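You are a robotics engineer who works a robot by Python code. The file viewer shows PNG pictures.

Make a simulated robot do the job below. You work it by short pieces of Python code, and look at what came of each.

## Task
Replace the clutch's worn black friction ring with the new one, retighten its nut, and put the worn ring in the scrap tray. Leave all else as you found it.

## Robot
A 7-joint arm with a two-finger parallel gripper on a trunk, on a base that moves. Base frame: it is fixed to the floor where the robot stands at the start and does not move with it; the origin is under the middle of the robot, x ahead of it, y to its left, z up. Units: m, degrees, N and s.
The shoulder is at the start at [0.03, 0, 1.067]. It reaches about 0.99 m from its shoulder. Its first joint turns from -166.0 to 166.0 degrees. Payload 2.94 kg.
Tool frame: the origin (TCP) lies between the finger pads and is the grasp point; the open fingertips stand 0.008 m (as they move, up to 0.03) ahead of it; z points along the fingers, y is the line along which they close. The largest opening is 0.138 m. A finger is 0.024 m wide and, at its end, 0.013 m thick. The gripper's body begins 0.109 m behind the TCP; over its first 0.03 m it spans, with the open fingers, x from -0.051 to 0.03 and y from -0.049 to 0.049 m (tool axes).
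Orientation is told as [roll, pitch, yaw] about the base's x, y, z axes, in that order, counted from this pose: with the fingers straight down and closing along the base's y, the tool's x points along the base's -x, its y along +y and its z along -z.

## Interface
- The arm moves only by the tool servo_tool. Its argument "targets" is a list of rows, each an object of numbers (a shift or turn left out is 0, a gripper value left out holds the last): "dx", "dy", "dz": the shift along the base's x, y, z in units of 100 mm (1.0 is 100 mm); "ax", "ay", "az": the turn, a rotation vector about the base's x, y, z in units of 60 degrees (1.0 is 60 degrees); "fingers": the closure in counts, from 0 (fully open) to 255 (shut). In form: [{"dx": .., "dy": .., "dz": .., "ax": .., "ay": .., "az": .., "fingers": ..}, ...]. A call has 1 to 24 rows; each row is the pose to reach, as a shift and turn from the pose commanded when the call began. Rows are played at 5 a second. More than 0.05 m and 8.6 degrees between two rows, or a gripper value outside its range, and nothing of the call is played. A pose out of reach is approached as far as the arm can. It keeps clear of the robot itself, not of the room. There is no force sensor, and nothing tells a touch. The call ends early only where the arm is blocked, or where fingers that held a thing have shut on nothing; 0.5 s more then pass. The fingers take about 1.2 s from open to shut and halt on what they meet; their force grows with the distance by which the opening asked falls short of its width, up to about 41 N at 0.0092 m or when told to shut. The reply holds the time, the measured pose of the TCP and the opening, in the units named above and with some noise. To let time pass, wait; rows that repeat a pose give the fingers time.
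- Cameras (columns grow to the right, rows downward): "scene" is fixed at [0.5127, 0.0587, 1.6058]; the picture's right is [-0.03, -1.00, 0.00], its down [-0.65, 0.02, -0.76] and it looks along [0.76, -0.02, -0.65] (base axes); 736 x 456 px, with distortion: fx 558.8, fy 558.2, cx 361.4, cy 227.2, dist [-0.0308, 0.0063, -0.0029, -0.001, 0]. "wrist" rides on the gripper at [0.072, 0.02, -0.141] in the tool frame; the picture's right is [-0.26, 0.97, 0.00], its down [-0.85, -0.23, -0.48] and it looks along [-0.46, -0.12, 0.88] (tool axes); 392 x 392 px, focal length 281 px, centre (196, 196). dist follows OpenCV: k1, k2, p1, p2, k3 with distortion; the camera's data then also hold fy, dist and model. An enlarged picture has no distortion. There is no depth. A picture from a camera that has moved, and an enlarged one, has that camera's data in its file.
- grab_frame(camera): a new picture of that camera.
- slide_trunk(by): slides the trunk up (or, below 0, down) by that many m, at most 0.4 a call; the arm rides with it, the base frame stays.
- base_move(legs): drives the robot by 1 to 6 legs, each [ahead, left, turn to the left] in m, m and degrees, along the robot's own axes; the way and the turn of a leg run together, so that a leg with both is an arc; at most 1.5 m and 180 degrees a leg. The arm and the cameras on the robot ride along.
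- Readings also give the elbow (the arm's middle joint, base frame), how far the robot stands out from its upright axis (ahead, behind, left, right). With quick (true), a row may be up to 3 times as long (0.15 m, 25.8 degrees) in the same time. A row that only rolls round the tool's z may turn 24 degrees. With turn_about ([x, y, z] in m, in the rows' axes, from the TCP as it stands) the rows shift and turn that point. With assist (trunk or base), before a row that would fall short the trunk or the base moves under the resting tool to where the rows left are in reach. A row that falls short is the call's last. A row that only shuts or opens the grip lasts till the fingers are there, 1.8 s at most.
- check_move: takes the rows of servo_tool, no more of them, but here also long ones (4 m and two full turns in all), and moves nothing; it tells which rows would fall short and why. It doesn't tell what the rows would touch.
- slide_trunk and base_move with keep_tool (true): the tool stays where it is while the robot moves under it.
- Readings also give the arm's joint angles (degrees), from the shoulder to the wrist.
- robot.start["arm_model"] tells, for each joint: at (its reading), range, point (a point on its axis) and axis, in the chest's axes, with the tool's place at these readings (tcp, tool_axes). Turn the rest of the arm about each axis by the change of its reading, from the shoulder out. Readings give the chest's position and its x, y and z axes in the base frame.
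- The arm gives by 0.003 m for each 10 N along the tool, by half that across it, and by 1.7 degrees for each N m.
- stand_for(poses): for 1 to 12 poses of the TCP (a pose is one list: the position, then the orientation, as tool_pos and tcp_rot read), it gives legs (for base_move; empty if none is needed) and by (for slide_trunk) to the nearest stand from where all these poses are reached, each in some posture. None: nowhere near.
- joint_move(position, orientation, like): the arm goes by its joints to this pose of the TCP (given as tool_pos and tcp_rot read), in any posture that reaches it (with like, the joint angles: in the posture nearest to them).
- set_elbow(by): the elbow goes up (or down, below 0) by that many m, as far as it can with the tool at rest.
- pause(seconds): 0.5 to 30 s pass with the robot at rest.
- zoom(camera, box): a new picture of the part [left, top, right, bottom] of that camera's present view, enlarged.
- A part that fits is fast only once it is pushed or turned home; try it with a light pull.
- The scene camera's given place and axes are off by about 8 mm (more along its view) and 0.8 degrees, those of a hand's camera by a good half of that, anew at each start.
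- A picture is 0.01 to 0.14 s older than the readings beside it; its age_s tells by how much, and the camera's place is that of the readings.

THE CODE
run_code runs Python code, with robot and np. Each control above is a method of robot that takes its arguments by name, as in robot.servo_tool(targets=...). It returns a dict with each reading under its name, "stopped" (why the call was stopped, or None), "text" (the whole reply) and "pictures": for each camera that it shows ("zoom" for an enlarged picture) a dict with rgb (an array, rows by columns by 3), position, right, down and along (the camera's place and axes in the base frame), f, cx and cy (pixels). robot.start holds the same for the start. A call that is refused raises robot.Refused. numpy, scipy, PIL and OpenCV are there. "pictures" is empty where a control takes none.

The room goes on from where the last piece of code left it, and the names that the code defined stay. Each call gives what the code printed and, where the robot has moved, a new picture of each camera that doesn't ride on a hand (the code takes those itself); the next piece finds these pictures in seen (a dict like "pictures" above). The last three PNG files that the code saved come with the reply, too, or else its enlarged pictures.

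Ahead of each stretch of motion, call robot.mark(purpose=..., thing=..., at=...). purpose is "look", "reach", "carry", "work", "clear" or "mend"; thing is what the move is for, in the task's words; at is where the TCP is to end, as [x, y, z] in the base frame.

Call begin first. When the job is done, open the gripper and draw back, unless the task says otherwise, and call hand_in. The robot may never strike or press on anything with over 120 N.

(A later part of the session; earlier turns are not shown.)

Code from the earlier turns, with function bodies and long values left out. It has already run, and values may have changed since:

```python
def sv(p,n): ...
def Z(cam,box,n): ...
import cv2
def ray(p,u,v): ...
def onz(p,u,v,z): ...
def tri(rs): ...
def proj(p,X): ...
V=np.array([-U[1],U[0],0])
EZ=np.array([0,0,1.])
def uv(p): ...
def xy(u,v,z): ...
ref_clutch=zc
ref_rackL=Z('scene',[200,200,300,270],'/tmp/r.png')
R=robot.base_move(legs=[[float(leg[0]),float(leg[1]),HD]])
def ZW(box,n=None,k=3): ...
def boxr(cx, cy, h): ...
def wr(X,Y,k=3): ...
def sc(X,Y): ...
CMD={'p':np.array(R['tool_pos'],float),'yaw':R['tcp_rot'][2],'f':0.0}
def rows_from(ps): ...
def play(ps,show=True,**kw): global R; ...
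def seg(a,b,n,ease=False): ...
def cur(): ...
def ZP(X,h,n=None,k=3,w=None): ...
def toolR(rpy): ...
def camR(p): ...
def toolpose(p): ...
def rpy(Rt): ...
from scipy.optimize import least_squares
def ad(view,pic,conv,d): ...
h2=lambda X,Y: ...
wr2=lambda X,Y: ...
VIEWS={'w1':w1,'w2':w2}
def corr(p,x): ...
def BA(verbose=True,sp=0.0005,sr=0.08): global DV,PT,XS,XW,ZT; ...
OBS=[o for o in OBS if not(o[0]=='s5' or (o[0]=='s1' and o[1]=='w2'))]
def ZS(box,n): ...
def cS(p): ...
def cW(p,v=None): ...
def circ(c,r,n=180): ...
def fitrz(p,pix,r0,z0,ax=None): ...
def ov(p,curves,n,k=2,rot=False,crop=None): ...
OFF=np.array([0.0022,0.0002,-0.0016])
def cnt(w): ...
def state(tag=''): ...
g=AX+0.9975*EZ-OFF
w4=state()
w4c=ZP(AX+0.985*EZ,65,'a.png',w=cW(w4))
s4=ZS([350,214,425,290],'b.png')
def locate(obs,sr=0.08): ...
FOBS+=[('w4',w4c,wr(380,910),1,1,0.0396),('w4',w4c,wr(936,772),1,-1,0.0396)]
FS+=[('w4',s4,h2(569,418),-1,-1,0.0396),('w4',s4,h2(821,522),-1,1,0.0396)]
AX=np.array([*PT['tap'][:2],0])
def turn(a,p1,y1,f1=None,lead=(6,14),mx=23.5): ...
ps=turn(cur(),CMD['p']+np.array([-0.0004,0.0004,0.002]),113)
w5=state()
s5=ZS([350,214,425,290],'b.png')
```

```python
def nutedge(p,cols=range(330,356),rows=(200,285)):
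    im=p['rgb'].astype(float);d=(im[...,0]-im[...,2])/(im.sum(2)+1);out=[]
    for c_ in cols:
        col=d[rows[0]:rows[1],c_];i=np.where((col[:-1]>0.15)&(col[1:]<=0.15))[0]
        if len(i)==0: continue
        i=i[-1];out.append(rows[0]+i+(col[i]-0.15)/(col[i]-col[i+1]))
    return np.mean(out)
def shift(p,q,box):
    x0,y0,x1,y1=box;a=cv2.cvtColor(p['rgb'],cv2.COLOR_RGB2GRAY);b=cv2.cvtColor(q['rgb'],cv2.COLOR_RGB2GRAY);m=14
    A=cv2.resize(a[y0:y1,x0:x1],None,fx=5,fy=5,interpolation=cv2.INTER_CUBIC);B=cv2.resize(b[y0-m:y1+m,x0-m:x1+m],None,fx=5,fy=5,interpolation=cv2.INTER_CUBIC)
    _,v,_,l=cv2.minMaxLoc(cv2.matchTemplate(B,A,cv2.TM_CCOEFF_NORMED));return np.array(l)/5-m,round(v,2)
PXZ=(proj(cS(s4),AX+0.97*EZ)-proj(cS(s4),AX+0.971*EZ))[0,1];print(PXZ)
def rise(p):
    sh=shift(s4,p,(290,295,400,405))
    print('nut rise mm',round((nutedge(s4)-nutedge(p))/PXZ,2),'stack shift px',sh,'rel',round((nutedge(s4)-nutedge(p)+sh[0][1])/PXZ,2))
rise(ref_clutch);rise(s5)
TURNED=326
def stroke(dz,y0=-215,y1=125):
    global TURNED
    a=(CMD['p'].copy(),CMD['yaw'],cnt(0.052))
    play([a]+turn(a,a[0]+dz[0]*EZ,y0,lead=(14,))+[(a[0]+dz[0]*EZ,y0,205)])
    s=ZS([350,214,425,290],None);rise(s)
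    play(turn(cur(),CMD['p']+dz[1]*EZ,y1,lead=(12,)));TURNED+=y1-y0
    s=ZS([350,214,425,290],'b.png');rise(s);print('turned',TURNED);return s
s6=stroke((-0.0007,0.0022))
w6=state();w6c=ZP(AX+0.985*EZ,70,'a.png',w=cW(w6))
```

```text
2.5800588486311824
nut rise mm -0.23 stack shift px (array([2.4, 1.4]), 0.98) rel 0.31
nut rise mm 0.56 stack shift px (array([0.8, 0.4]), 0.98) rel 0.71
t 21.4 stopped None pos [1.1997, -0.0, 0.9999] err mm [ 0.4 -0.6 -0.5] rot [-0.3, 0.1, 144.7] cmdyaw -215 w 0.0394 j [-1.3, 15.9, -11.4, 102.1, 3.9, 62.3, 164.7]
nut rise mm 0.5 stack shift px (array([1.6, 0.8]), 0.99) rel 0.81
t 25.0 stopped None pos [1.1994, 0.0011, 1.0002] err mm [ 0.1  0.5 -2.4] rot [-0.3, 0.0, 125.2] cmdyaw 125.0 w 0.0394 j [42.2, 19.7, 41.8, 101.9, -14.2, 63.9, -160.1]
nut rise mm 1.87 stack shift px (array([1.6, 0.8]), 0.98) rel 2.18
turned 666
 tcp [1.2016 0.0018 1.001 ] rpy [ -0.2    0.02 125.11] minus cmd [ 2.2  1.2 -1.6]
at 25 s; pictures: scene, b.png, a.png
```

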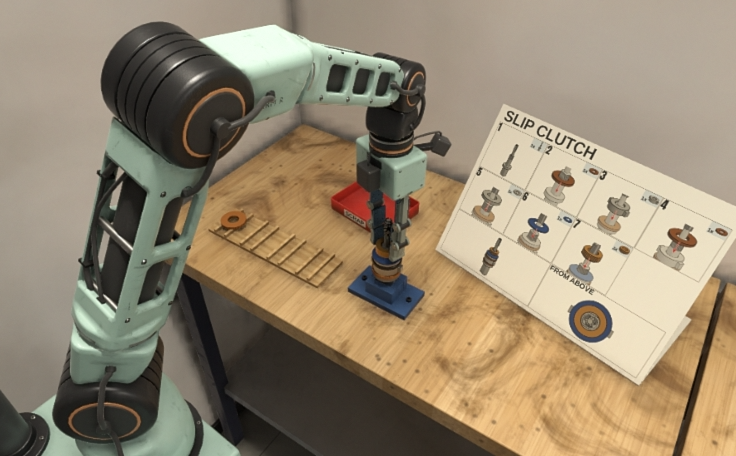

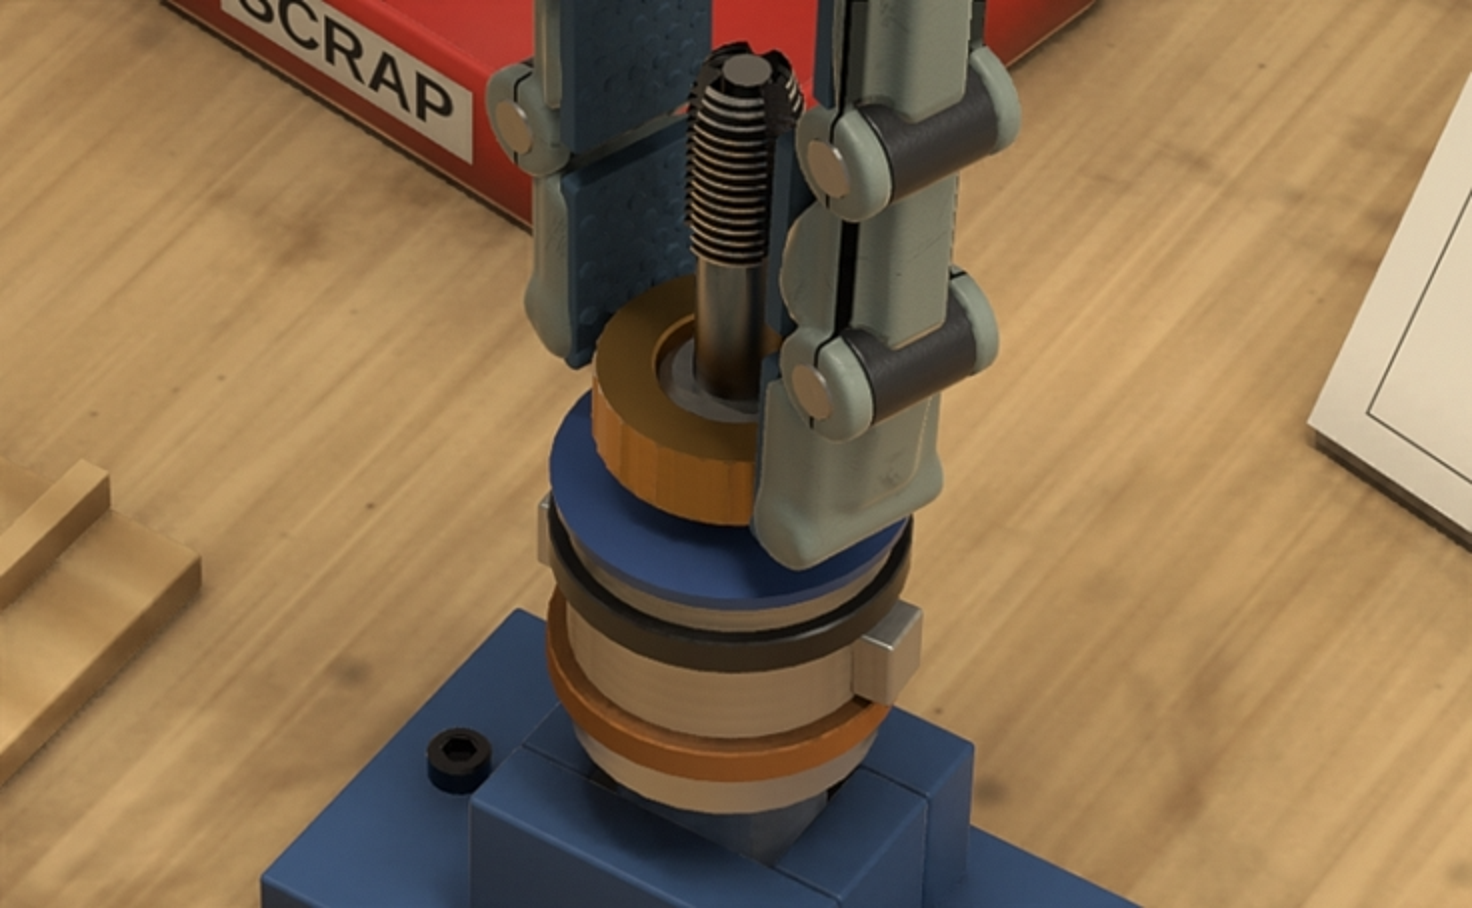

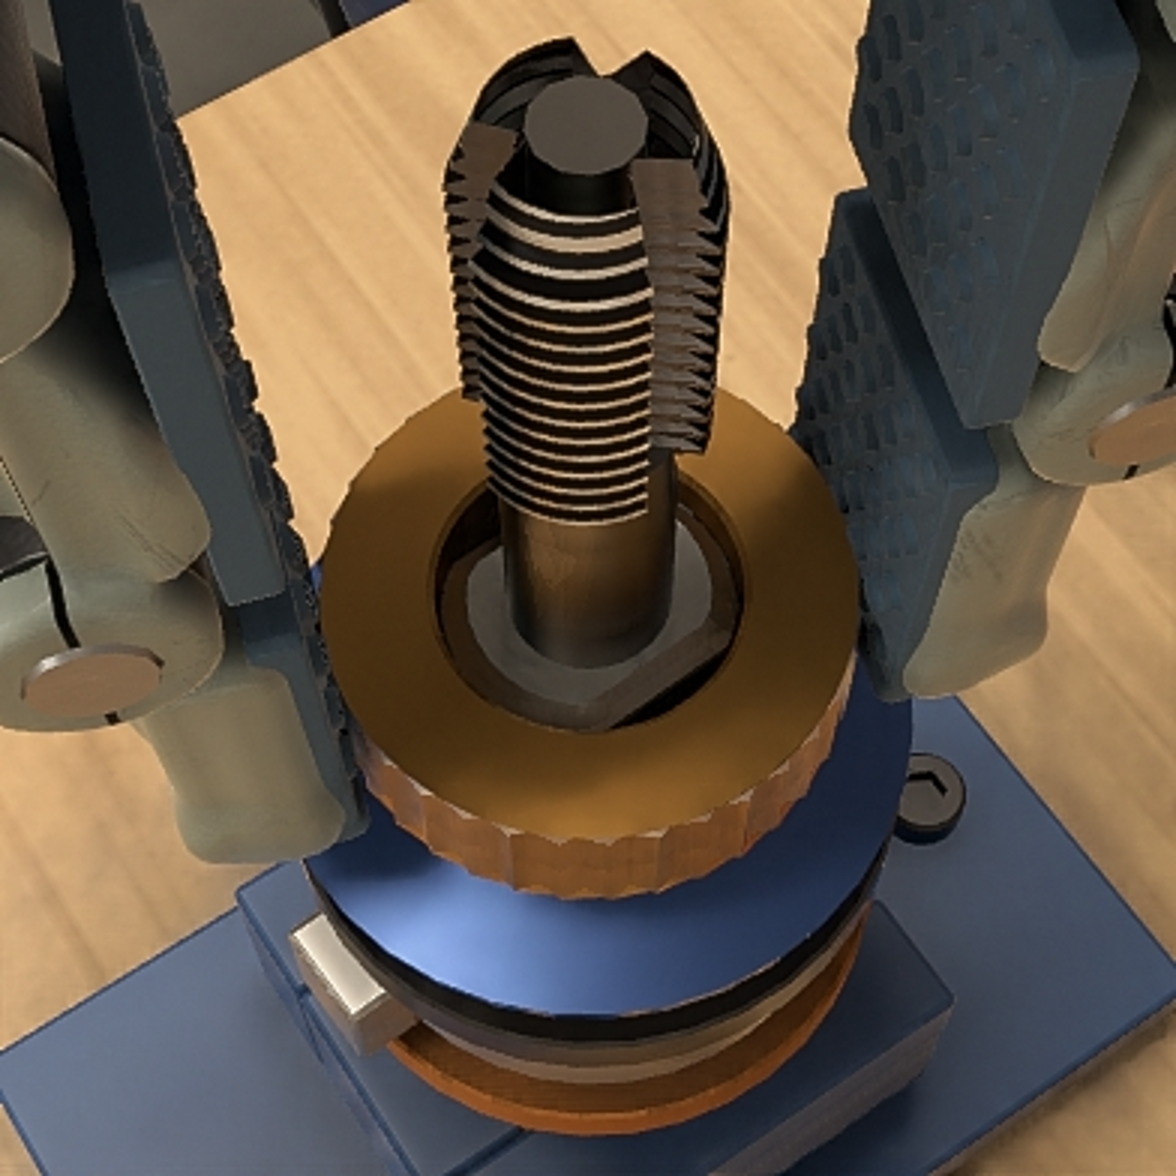

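```python
OBS=[o for o in OBS if not(o[0]=='tap' and o[1]=='w4')]
ad('w4',w4c,wr,{'boltR':(160,1168)})
BA(False,sp=0.0008); AX=np.array([*PT['tap'][:2],0]);ZTAP=PT['tap'][2]
def rise(p):
    a=shift(ref_clutch,p,(290,330,400,405));b=shift(ref_clutch,p,(350,45,370,130))
    dy=0.55*a[0][1]+0.45*b[0][1];dx=0.55*a[0][0]+0.45*b[0][0]
    print('low',a,'tap',b,'nut rise',round((nutedge(ref_clutch)-nutedge(p)+dy-0.24*dx)/PXZ,2))
for s in (s4,s5,s6): rise(s)
s7=stroke((-0.0012,0.0022))
w7=state();w7c=ZP(AX+0.985*EZ,70,'a.png',w=cW(w7))
```

```text
cost 47.64571284680417 XS [ -1.4461 -13.91     0.1495] [-0.2715 -0.0857  0.1521] XW [-1.6964 -6.0499  0.5701] [ 0.2309  0.0743 -0.0987] hw,dw 0.011912826026634755 0.0003992038403125575 ZT {0.0396: np.float64(0.02489110560788648), 0.0616: np.float64(0.02376937494539926), 0.0892: np.float64(0.01986156636241784)}
tap [1.202  0.0004 1.0387] sd [0.4344 0.4262 3.7588]
[(('bFL', 'w1'), array([-0. , -2.1])), (('rFR', 'w1'), array([2. , 1.4])), (('kFL', 'w1'), array([-1.1, -2. ]))]
{'w1': array([ 0.72, -0.15,  0.4 ]), 'w2': array([-0.51, -0.19, -0.12]), 'w3': array([ 0.03,  0.47, -0.09]), 'w4': array([-0.36, -0.14, -0.32])}
low (array([-2. , -1.2]), 0.98) tap (array([-4.4, -2. ]), 0.96) nut rise -0.09
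low (array([-1.8, -1.2]), 0.97) tap (array([-2.2, -0.8]), 0.95) nut rise 0.57
low (array([-1. , -0.8]), 0.98) tap (array([-0.4, -0.2]), 0.96) nut rise 1.96
t 29.7 stopped None pos [1.1987, 0.001, 0.9999] err mm [-0.6  0.4 -1.5] rot [0.0, -0.1, 145.1] cmdyaw -215 w 0.0394 j [-1.4, 16.0, -11.2, 101.9, 3.5, 62.5, 164.8]
low (array([-1. , -0.6]), 0.98) tap (array([-0.4,  0. ]), 0.96) nut rise 2.04
t 33.3 stopped None pos [1.2004, 0.0003, 1.0011] err mm [ 1.1 -0.3 -2.5] rot [-0.1, 0.0, 125.0] cmdyaw 125.0 w 0.0387 j [41.9, 19.6, 41.4, 101.8, -14.1, 63.9, -160.3]
low (array([-0.2, -0.6]), 0.98) tap (array([1.6, 0.2]), 0.96) nut rise 3.45
turned 1006
 tcp [1.2016 0.0012 1.0012] rpy [ -0.15   0.03 125.16] minus cmd [ 2.3  0.6 -2.4]
at 33 s; pictures: scene, b.png, a.png
```

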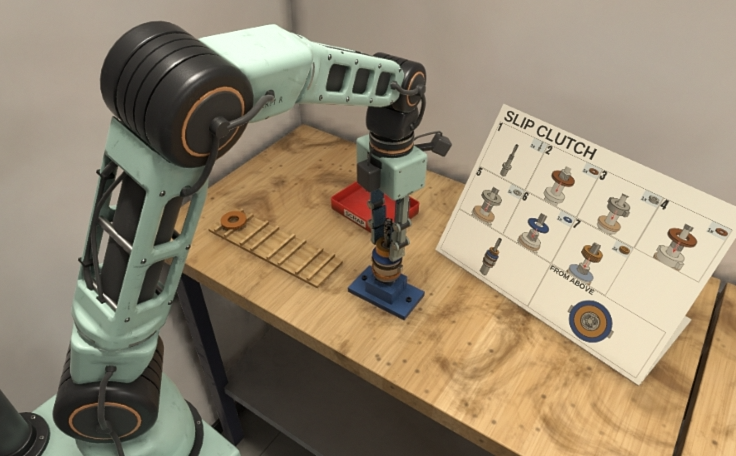

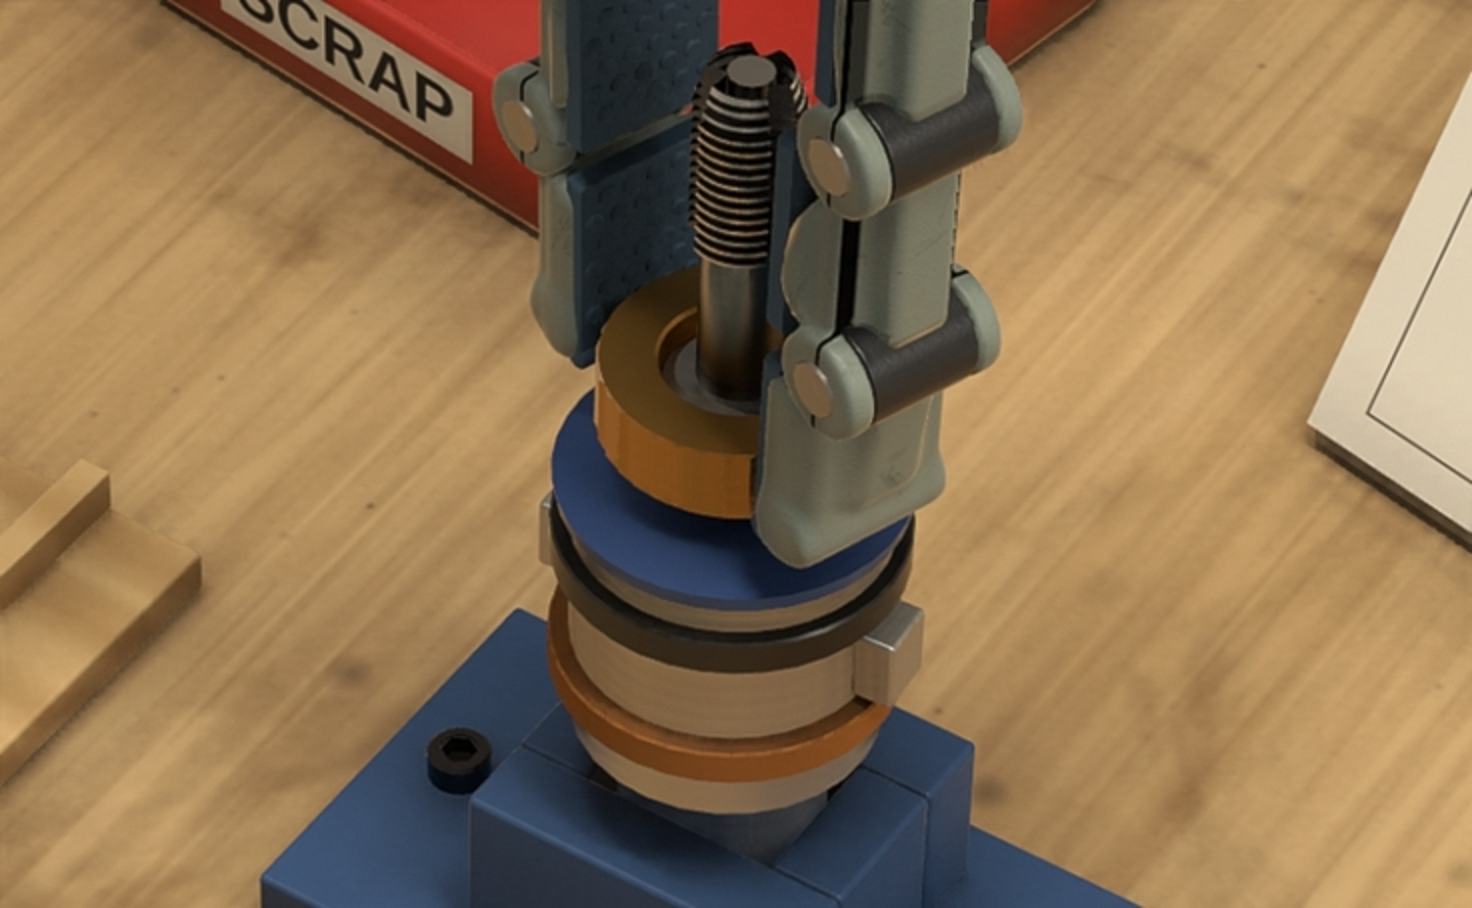

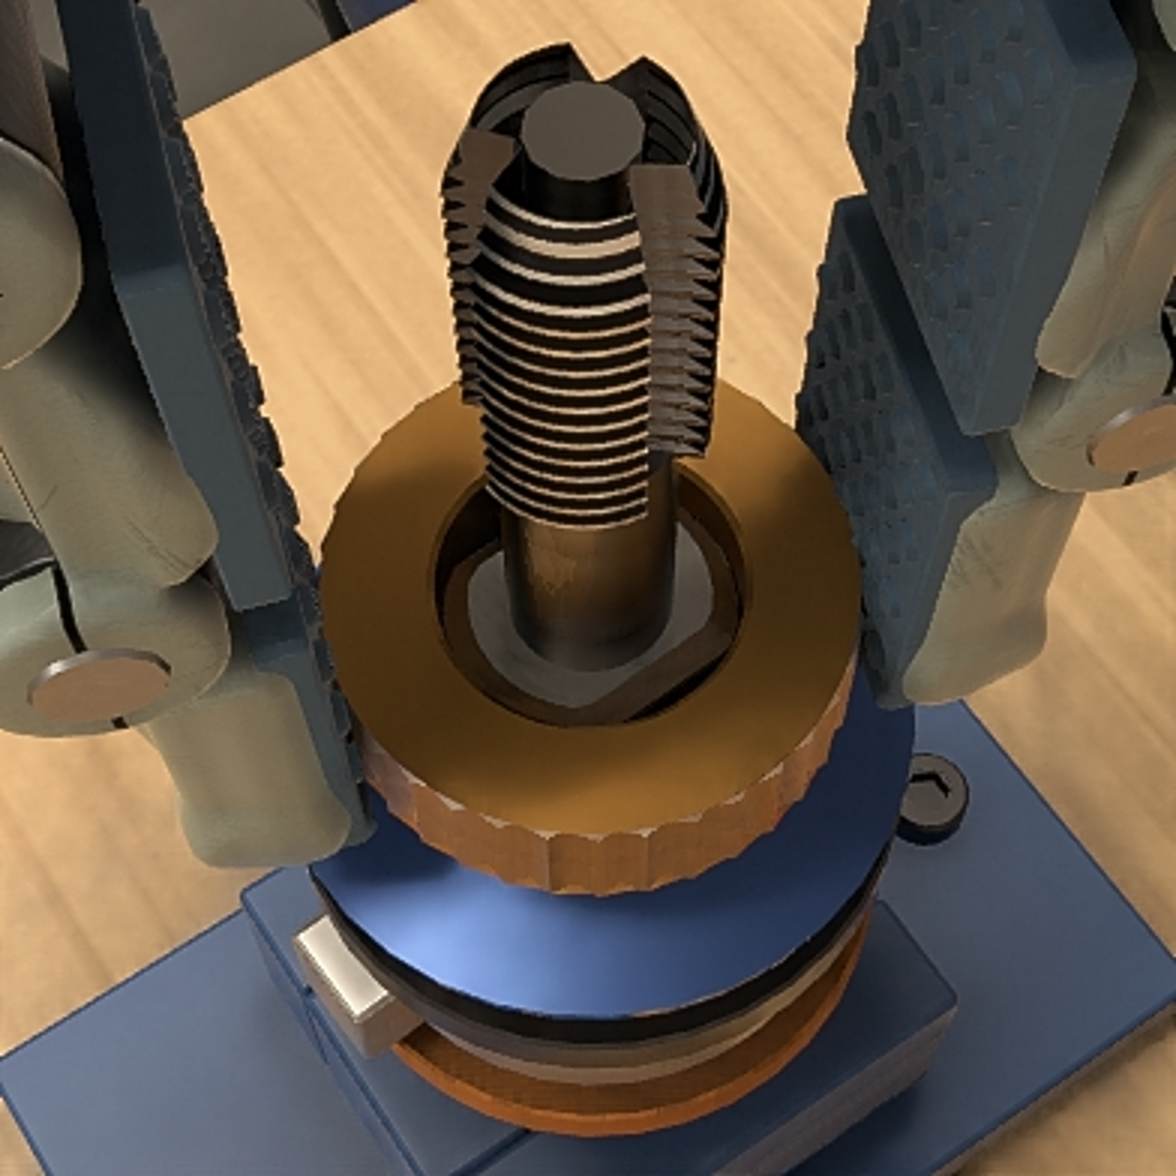

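```python
RIS=[]
def rise(p):
    a=shift(ref_clutch,p,(290,330,400,405));b=shift(ref_clutch,p,(350,45,370,130))
    dy=0.55*a[0][1]+0.45*b[0][1];dx=0.55*a[0][0]+0.45*b[0][0]
    v=round((nutedge(ref_clutch)-nutedge(p)+dy-0.24*dx)/PXZ,2);RIS.append(v)
    print('low',a,'tap',b,'nut rise',v);return v
for i in range(2):
    s8=stroke((-0.0011,0.0025))
    d=RIS[-1]-RIS[-2]
    if not(1.1<d<1.75) or R['stopped']: break
w8=state();w8c=ZP(AX+0.988*EZ,70,'a.png',w=cW(w8))
```

```text
t 38.0 stopped None pos [1.1992, 0.0009, 1.0014] err mm [-0.1  0.3 -1.1] rot [-0.2, 0.0, 145.1] cmdyaw -215 w 0.0395 j [-0.9, 16.0, -10.8, 101.8, 3.6, 62.6, 164.7]
low (array([-1.2, -0.8]), 0.98) tap (array([-0.6, -0.2]), 0.96) nut rise 3.43
t 41.6 stopped None pos [1.1996, 0.0011, 1.003] err mm [ 0.3  0.5 -2. ] rot [-0.1, 0.0, 125.1] cmdyaw 125.0 w 0.0395 j [41.4, 19.3, 40.8, 101.8, -13.8, 64.0, -160.3]
low (array([-1.8, -1.2]), 0.98) tap (array([-1.4, -0.6]), 0.95) nut rise 4.8
turned 1346
t 46.6 stopped None pos [1.1994, 0.0008, 1.0038] err mm [ 0.1  0.2 -0.1] rot [-0.2, 0.0, 145.2] cmdyaw -215 w 0.0395 j [-1.2, 15.8, -11.1, 101.5, 3.6, 63.1, 164.5]
low (array([-1.2, -0.8]), 0.98) tap (array([0., 0.]), 0.96) nut rise 4.91
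t 50.2 stopped None pos [1.1999, 0.0014, 1.0049] err mm [ 0.6  0.8 -1.5] rot [0.0, 0.1, 125.2] cmdyaw 125.0 w 0.0395 j [41.5, 19.2, 41.1, 101.6, -13.9, 64.3, -160.2]
low (array([-1.2, -0.8]), 0.98) tap (array([-0.6, -0.2]), 0.95) nut rise 6.3
turned 1686
 tcp [1.2017 0.0001 1.0062] rpy [ -0.03   0.21 125.02] minus cmd [ 2.4 -0.5 -0.2]
at 50 s; pictures: scene, b.png, a.png
```

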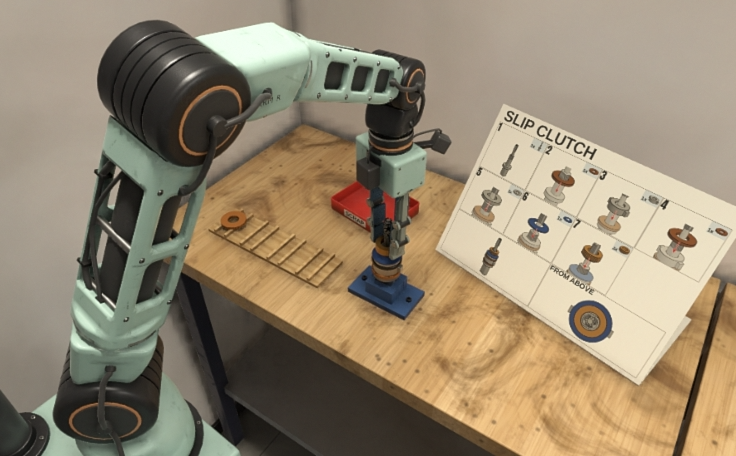

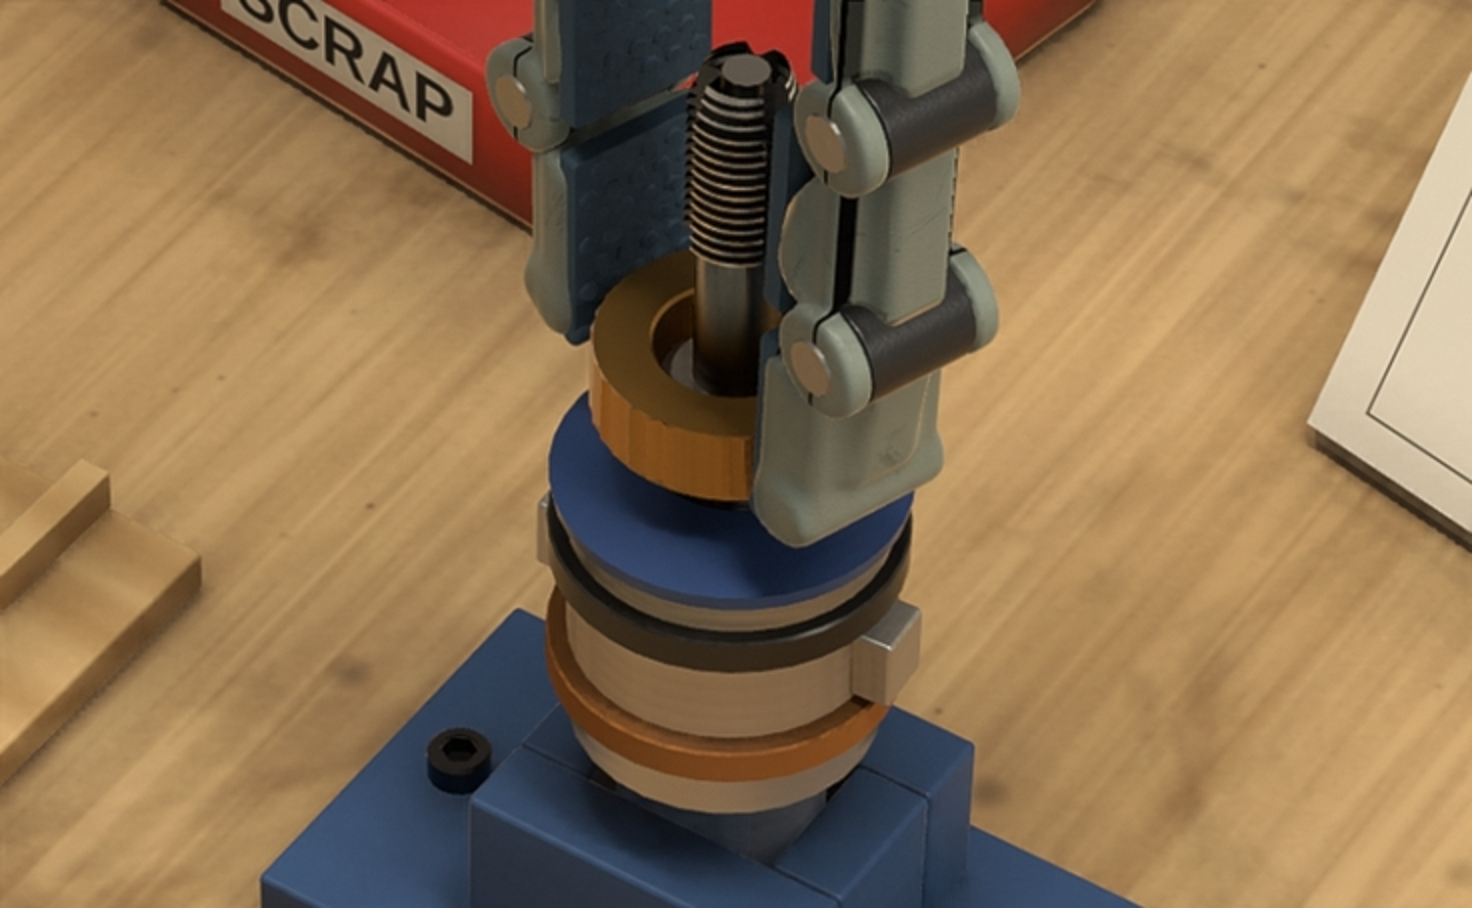

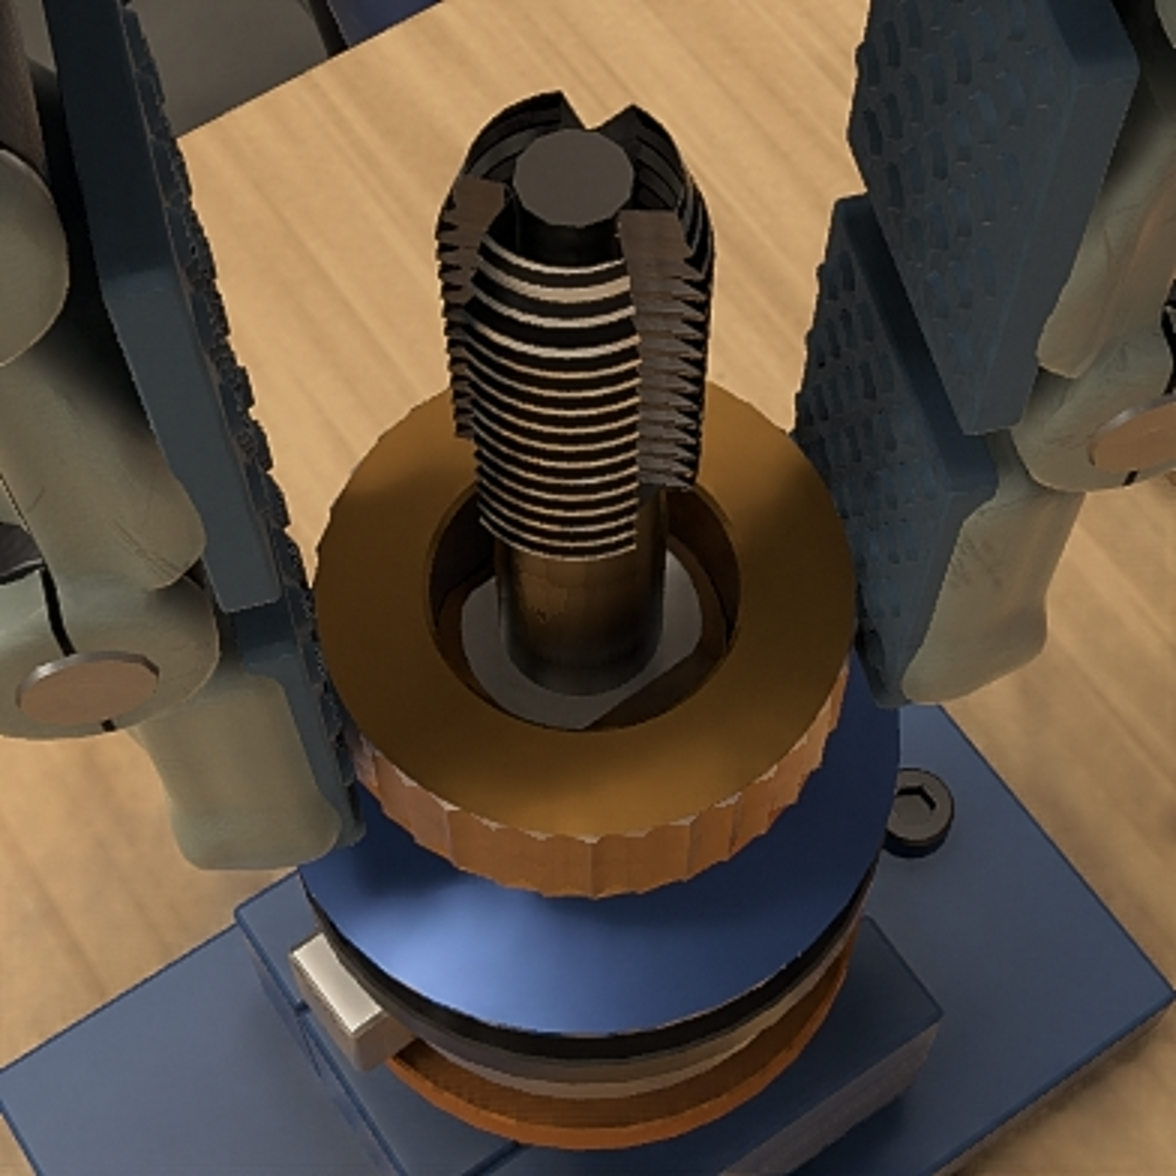

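```python
def nutedge(p,cols=range(330,356),rows=(195,285)):
    im=cv2.GaussianBlur(p['rgb'].astype(float),(3,1),0);d=(im[...,0]-im[...,2]);out=[]
    for c_ in cols:
        col=d[rows[0]:rows[1],c_];i=np.where((col[:-1]>35)&(col[1:]<=35))[0]
        i=[j for j in i if j>15 and col[j-15:j].min()>35]
        if len(i)==0: continue
        i=i[-1];out.append(rows[0]+i+(col[i]-35)/(col[i]-col[i+1]))
    return np.mean(out)
for s in (s6,s7,s8): rise(s)
for i in range(2):
    s9=stroke((-0.0011,0.0025))
    d=RIS[-1]-RIS[-2]
    if not(1.1<d<1.75) or R['stopped']: break
w9=state();w9c=ZP(AX+0.99*EZ,70,'a.png',w=cW(w9))
```

```text
low (array([-1. , -0.8]), 0.98) tap (array([-0.4, -0.2]), 0.96) nut rise 2.08
low (array([-0.2, -0.6]), 0.98) tap (array([1.6, 0.2]), 0.96) nut rise 3.55
low (array([-1.2, -0.8]), 0.98) tap (array([-0.6, -0.2]), 0.95) nut rise 6.65
t 54.9 stopped None pos [1.2001, -0.0, 1.0037] err mm [ 0.8 -0.6 -1.6] rot [-0.2, 0.0, 145.0] cmdyaw -215 w 0.0388 j [-1.3, 15.7, -11.1, 101.7, 3.4, 62.9, 164.9]
low (array([-1.4, -1. ]), 0.98) tap (array([-0.6, -0.2]), 0.96) nut rise 5.85
t 58.5 stopped None pos [1.1995, 0.0017, 1.0063] err mm [ 0.2  1.1 -1.5] rot [0.0, 0.0, 125.3] cmdyaw 125.0 w 0.0388 j [41.5, 19.2, 41.0, 101.4, -13.8, 64.5, -160.5]
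low (array([-1., -1.]), 0.98) tap (array([-0.6, -0.6]), 0.95) nut rise 8.62
turned 2026
 tcp [1.2015 0.0017 1.0062] rpy [ -0.07   0.15 125.09] minus cmd [ 2.2  1.1 -1.6]
at 59 s; pictures: scene, b.png, a.png
```

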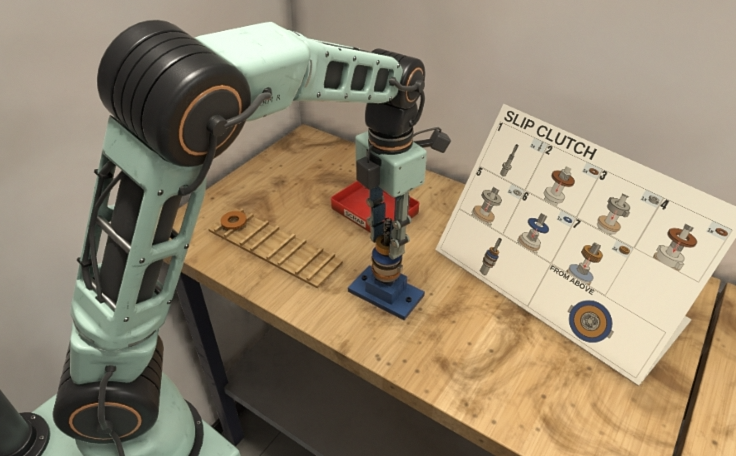

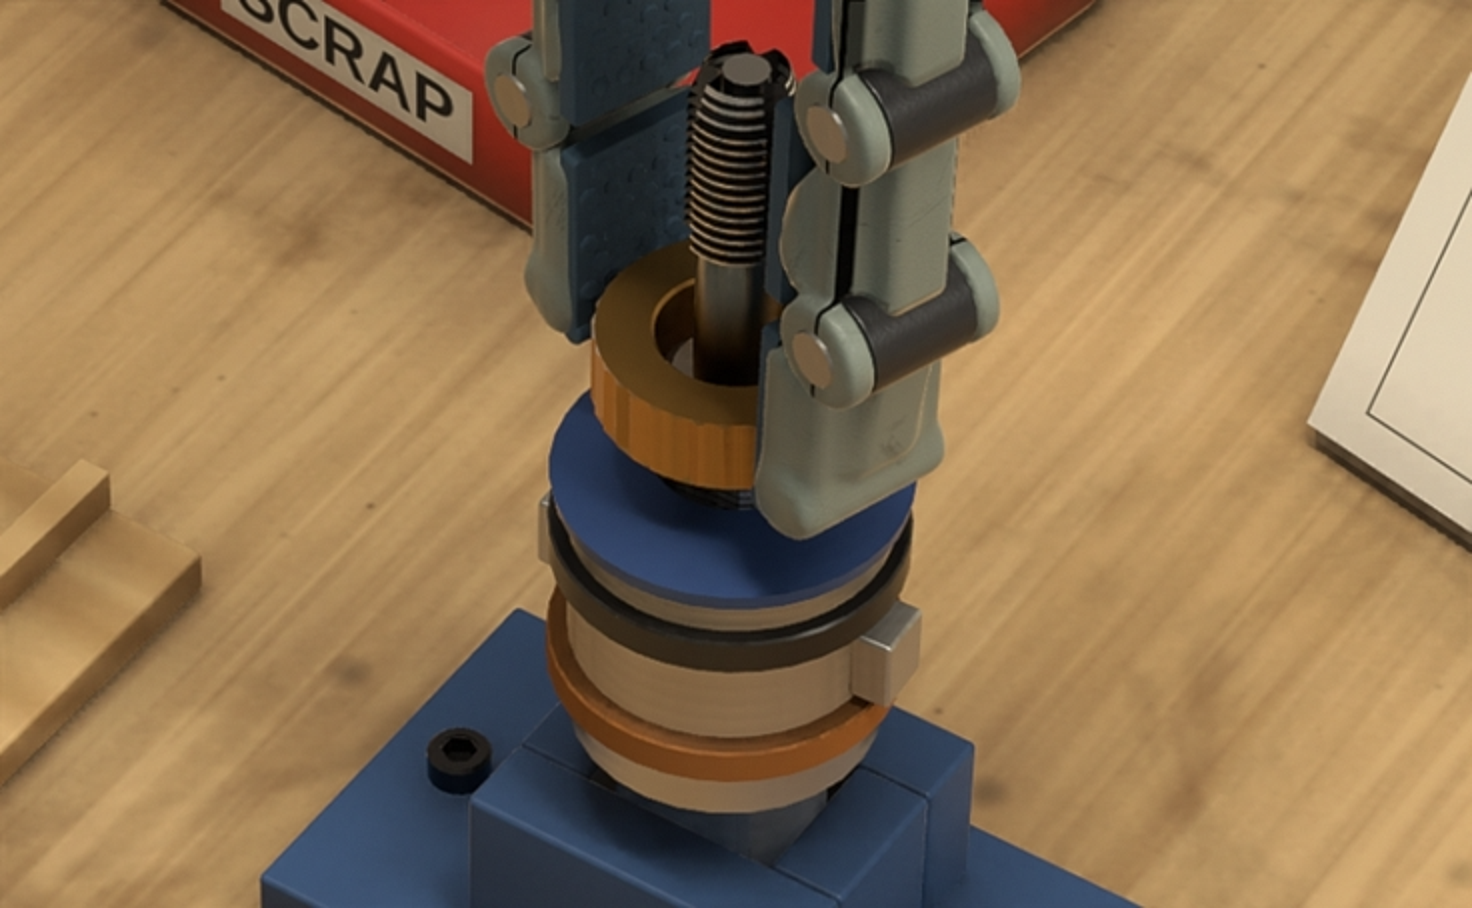

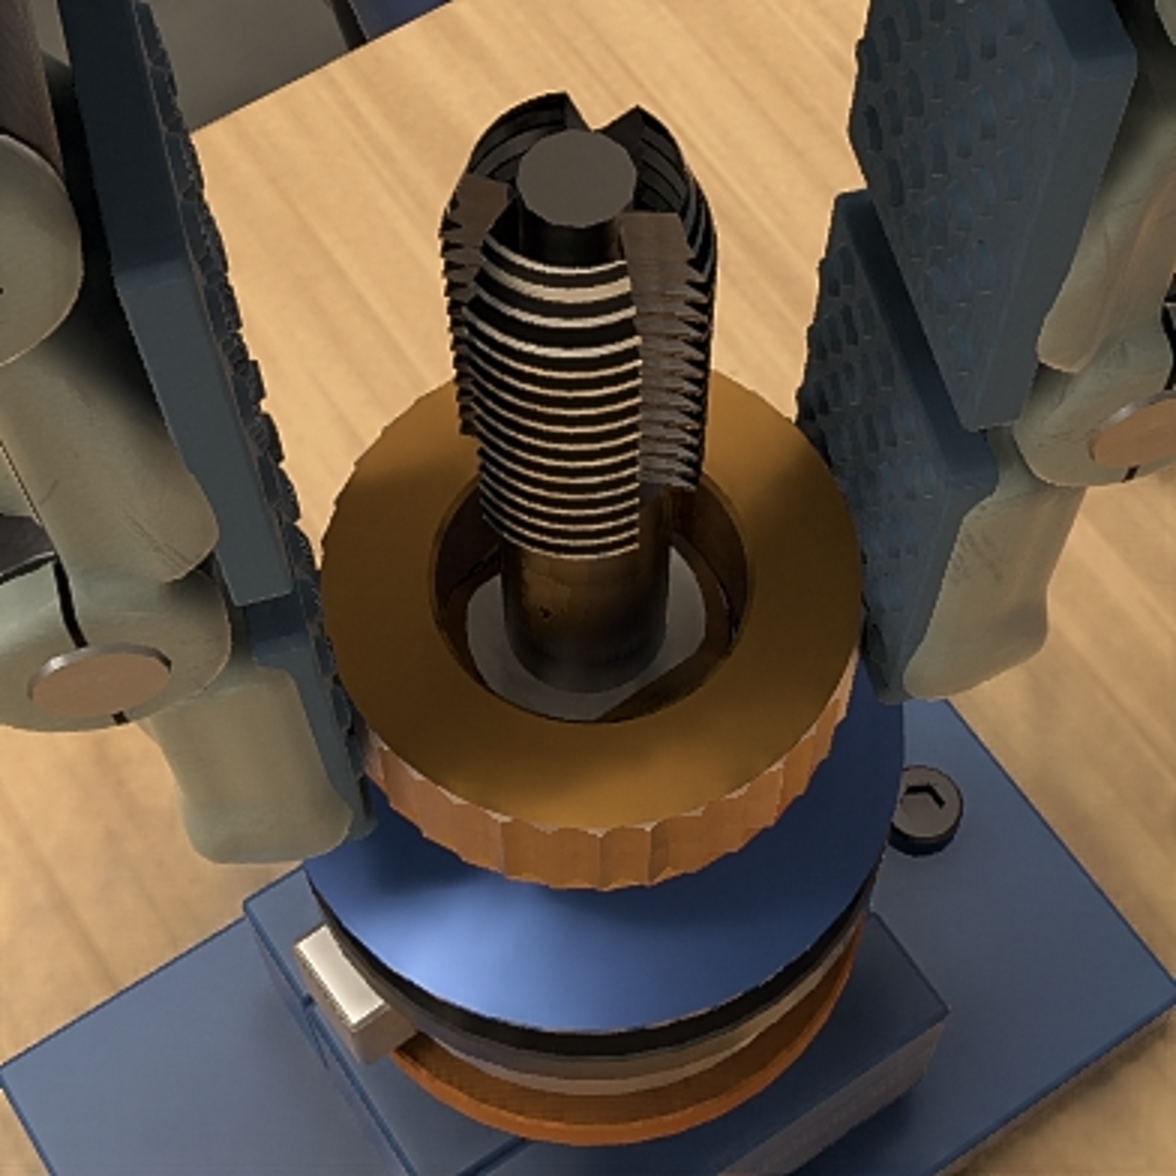

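```python
ZR=np.mean([PT[n][2] for n in PT if n[0]=='r' and n[1].isdigit()]);print('rail z',ZR,'ZTAP',ZTAP,CMD)
c=cS(ref_rackL)
rl={1:[(267,378),(293,390),(653,119),(628,106)],2:[(397,443),(423,456),(781,181),(755,168)],3:[(597,548),(623,561),(978,277),(952,264)],4:[(735,619),(761,633),(1113,342),(1088,329)],5:[(946,729),(973,744),(1323,444),(1297,430)],6:[(1091,805),(1118,819),(1466,513),(1440,500)]}
RC={k:np.mean([onz(c,*h2(*q),ZR) for q in v],0) for k,v in rl.items()}
RC[8]=np.mean([PT['r8'+s] for s in('FL','FR','BL','BR')],0);RC[7]=(PT['r7FL']+PT['r7BR'])/2
SLOT={i:(RC[2*i-1]+RC[2*i])/2 for i in(1,2,3,4)}
for i in SLOT: SLOT[i][2]=ZR;print(i,SLOT[i],uv(SLOT[i]))
def fitc(p,pix,z,r0=0.026):
    P=np.array([onz(p,*q,z)[:2] for q in pix]);s=least_squares(lambda x:np.linalg.norm(P-x[:2],axis=1)-x[2],[*P.mean(0),r0],x_scale=0.001);return s.x,np.round(s.fun*1000,2)
x,e=fitc(c,[h2(*q) for q in[(354,272),(548,141),(691,232),(495,356)]],ZR+0.005);print('new ring',x,e,uv([*x[:2],0]));RING=np.array([*x[:2],ZR])
NUTFREE=dict(CMD)
robot.mark(purpose='carry',thing='clutch nut',at=[float(x) for x in SLOT[2]+0.0266*EZ])
a=cur();play([(a[0]+0.003*EZ,125,205),(a[0]+0.008*EZ,125,205)])
s=ZS([350,214,425,290],'b.png');rise(s)
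```

```text
rail z 0.8793949728782741 ZTAP 1.0386740894980337 {'p': array([1.1993, 0.0006, 1.0078]), 'yaw': np.float64(125.0), 'f': 205}
1 [1.3943 0.2993 0.8794] [0.939  1.0733 0.8794]
2 [1.3533 0.2428 0.8794] [0.94   1.0034 0.8794]
3 [1.3122 0.186  0.8794] [0.9409 0.9333 0.8794]
4 [1.271  0.1295 0.8794] [0.9417 0.8634 0.8794]
new ring [1.3958 0.2996 0.0261] [-0.03  0.03 -0.03  0.03] [0.9401 1.0744 0.    ]
t 59.4 stopped None pos [1.2024, 0.0018, 1.014] err mm [ 3.1  1.2 -1.8] rot [-0.1, 0.0, 125.1] cmdyaw 125 w 0.0388 j [41.6, 18.6, 41.2, 100.7, -13.2, 65.6, -160.6]
low (array([-1. , -0.8]), 0.98) tap (array([0., 0.]), 0.96) nut rise 17.34
at 59 s; pictures: scene, b.png
```

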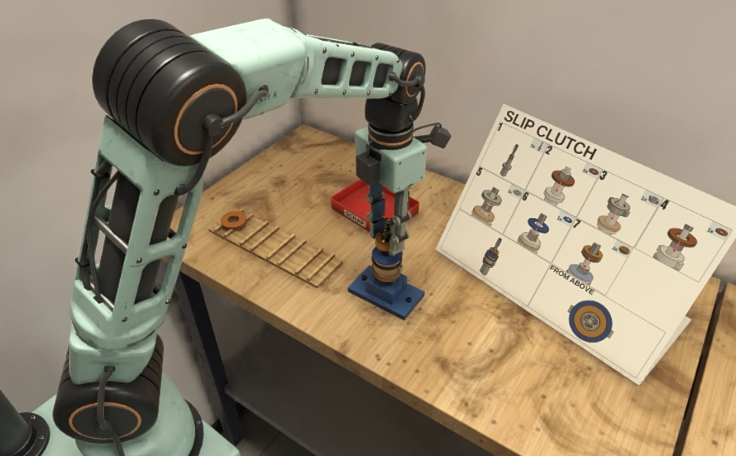

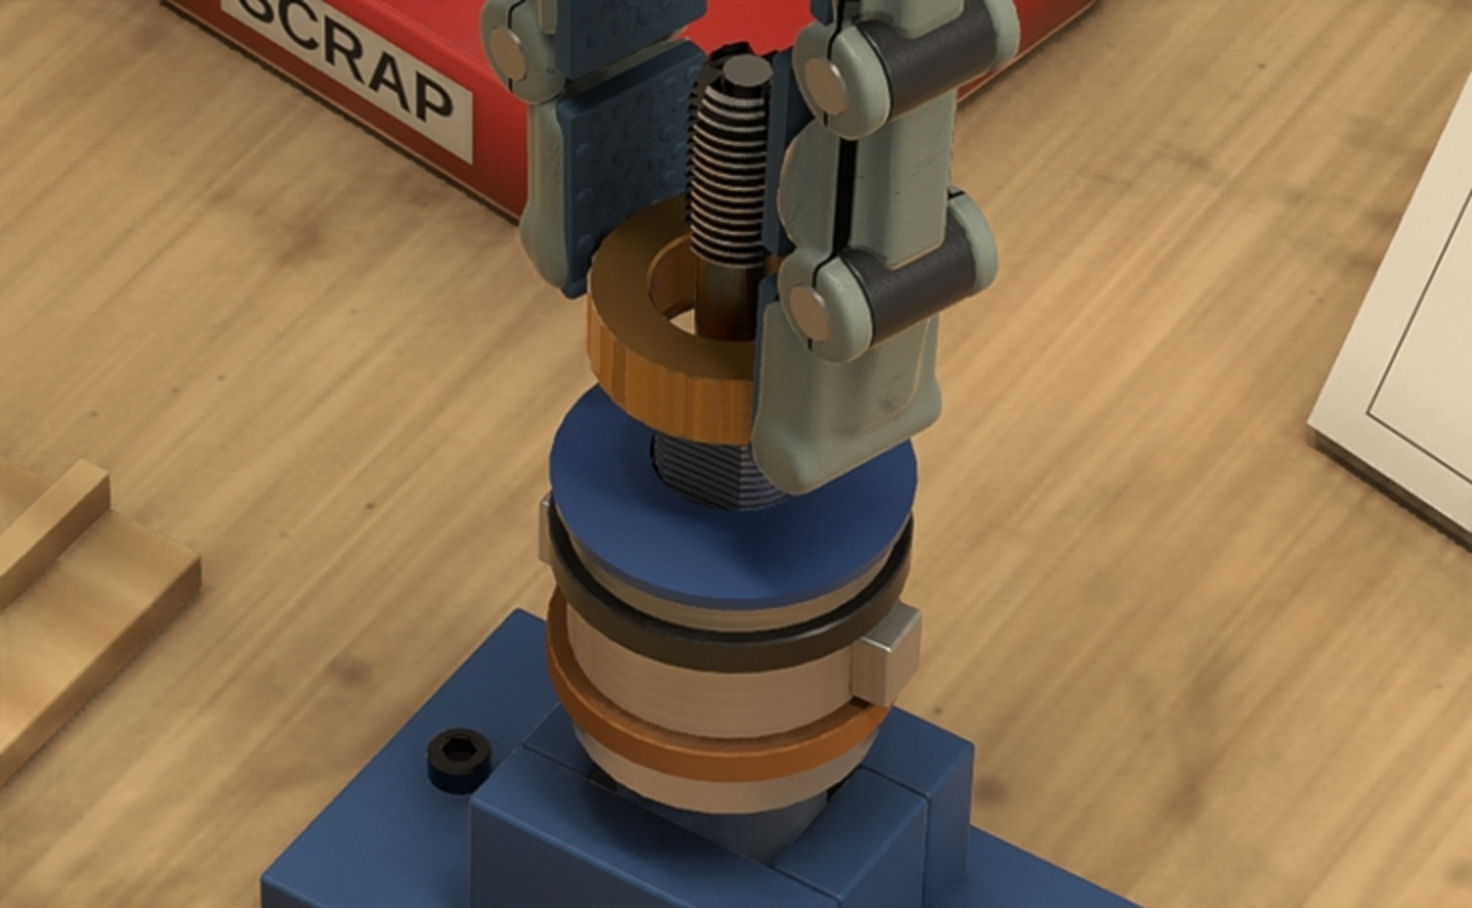

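```python
def arc(a,b,n,za,zb,ease=True,f0=0.0,f1=1.0):
    """smooth curve from a to b: leaves a upward toward height za, comes down on b from height zb"""
    P=[np.array(a[0]),np.array([*a[0][:2],za]),np.array([*b[0][:2],zb]),np.array(b[0])]
    t=np.linspace(0,1,400)[:,None];C=(1-t)**3*P[0]+3*t*(1-t)**2*P[1]+3*t*t*(1-t)*P[2]+t**3*P[3]
    s=np.r_[0,np.cumsum(np.linalg.norm(np.diff(C,axis=0),axis=1))];s/=s[-1];out=[]
    for i in range(1,n+1):
        k=i/n;q=k-0.5*np.sin(2*np.pi*k)/(2*np.pi) if ease else k
        kf=np.clip((k-f0)/(f1-f0),0,1)
        out.append((np.array([np.interp(q,s,C[:,j]) for j in range(3)]),a[1]+(b[1]-a[1])*k,a[2]+(b[2]-a[2])*kf))
    return out
YW=-36.0
a=cur();up=seg(a,(np.array([*a[0][:2],1.076]),125,205),4)
tgt=SLOT[2]-OFF*[1,1,0]+(0.0280+0.012)*EZ
ps=up+arc(up[-1],(tgt,YW,205),20,1.12,1.04)
print([np.round(uv(p[0]),3) for p in ps[3:9]])
print(robot.check_move(targets=rows_from(ps))['text'])
play(ps)
w10=state();w10c=ZP(SLOT[2]+0.005*EZ+0.02*V,120,'a.png',w=cW(w10))
s10=ZS([200,200,300,270],'b.png')
```

```text
[array([0.961, 0.717, 1.076]), array([0.961, 0.722, 1.084]), array([0.96 , 0.731, 1.087]), array([0.959, 0.743, 1.088]), array([0.958, 0.757, 1.088]), array([0.957, 0.773, 1.085])]
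every row is in reach
t 64.6 stopped None pos [1.351, 0.245, 0.9185] err mm [-0.1  2.4 -0.9] rot [0.0, -0.1, -36.1] cmdyaw -36.0 w 0.0388 j [-11.1, 25.0, 21.2, 105.1, -11.1, 51.8, 34.3]
 tcp [1.3519 0.2454 0.9186] rpy [  0.02   0.06 -36.16] minus cmd [ 0.8  2.9 -0.8]
at 65 s; pictures: scene, a.png, b.png
```

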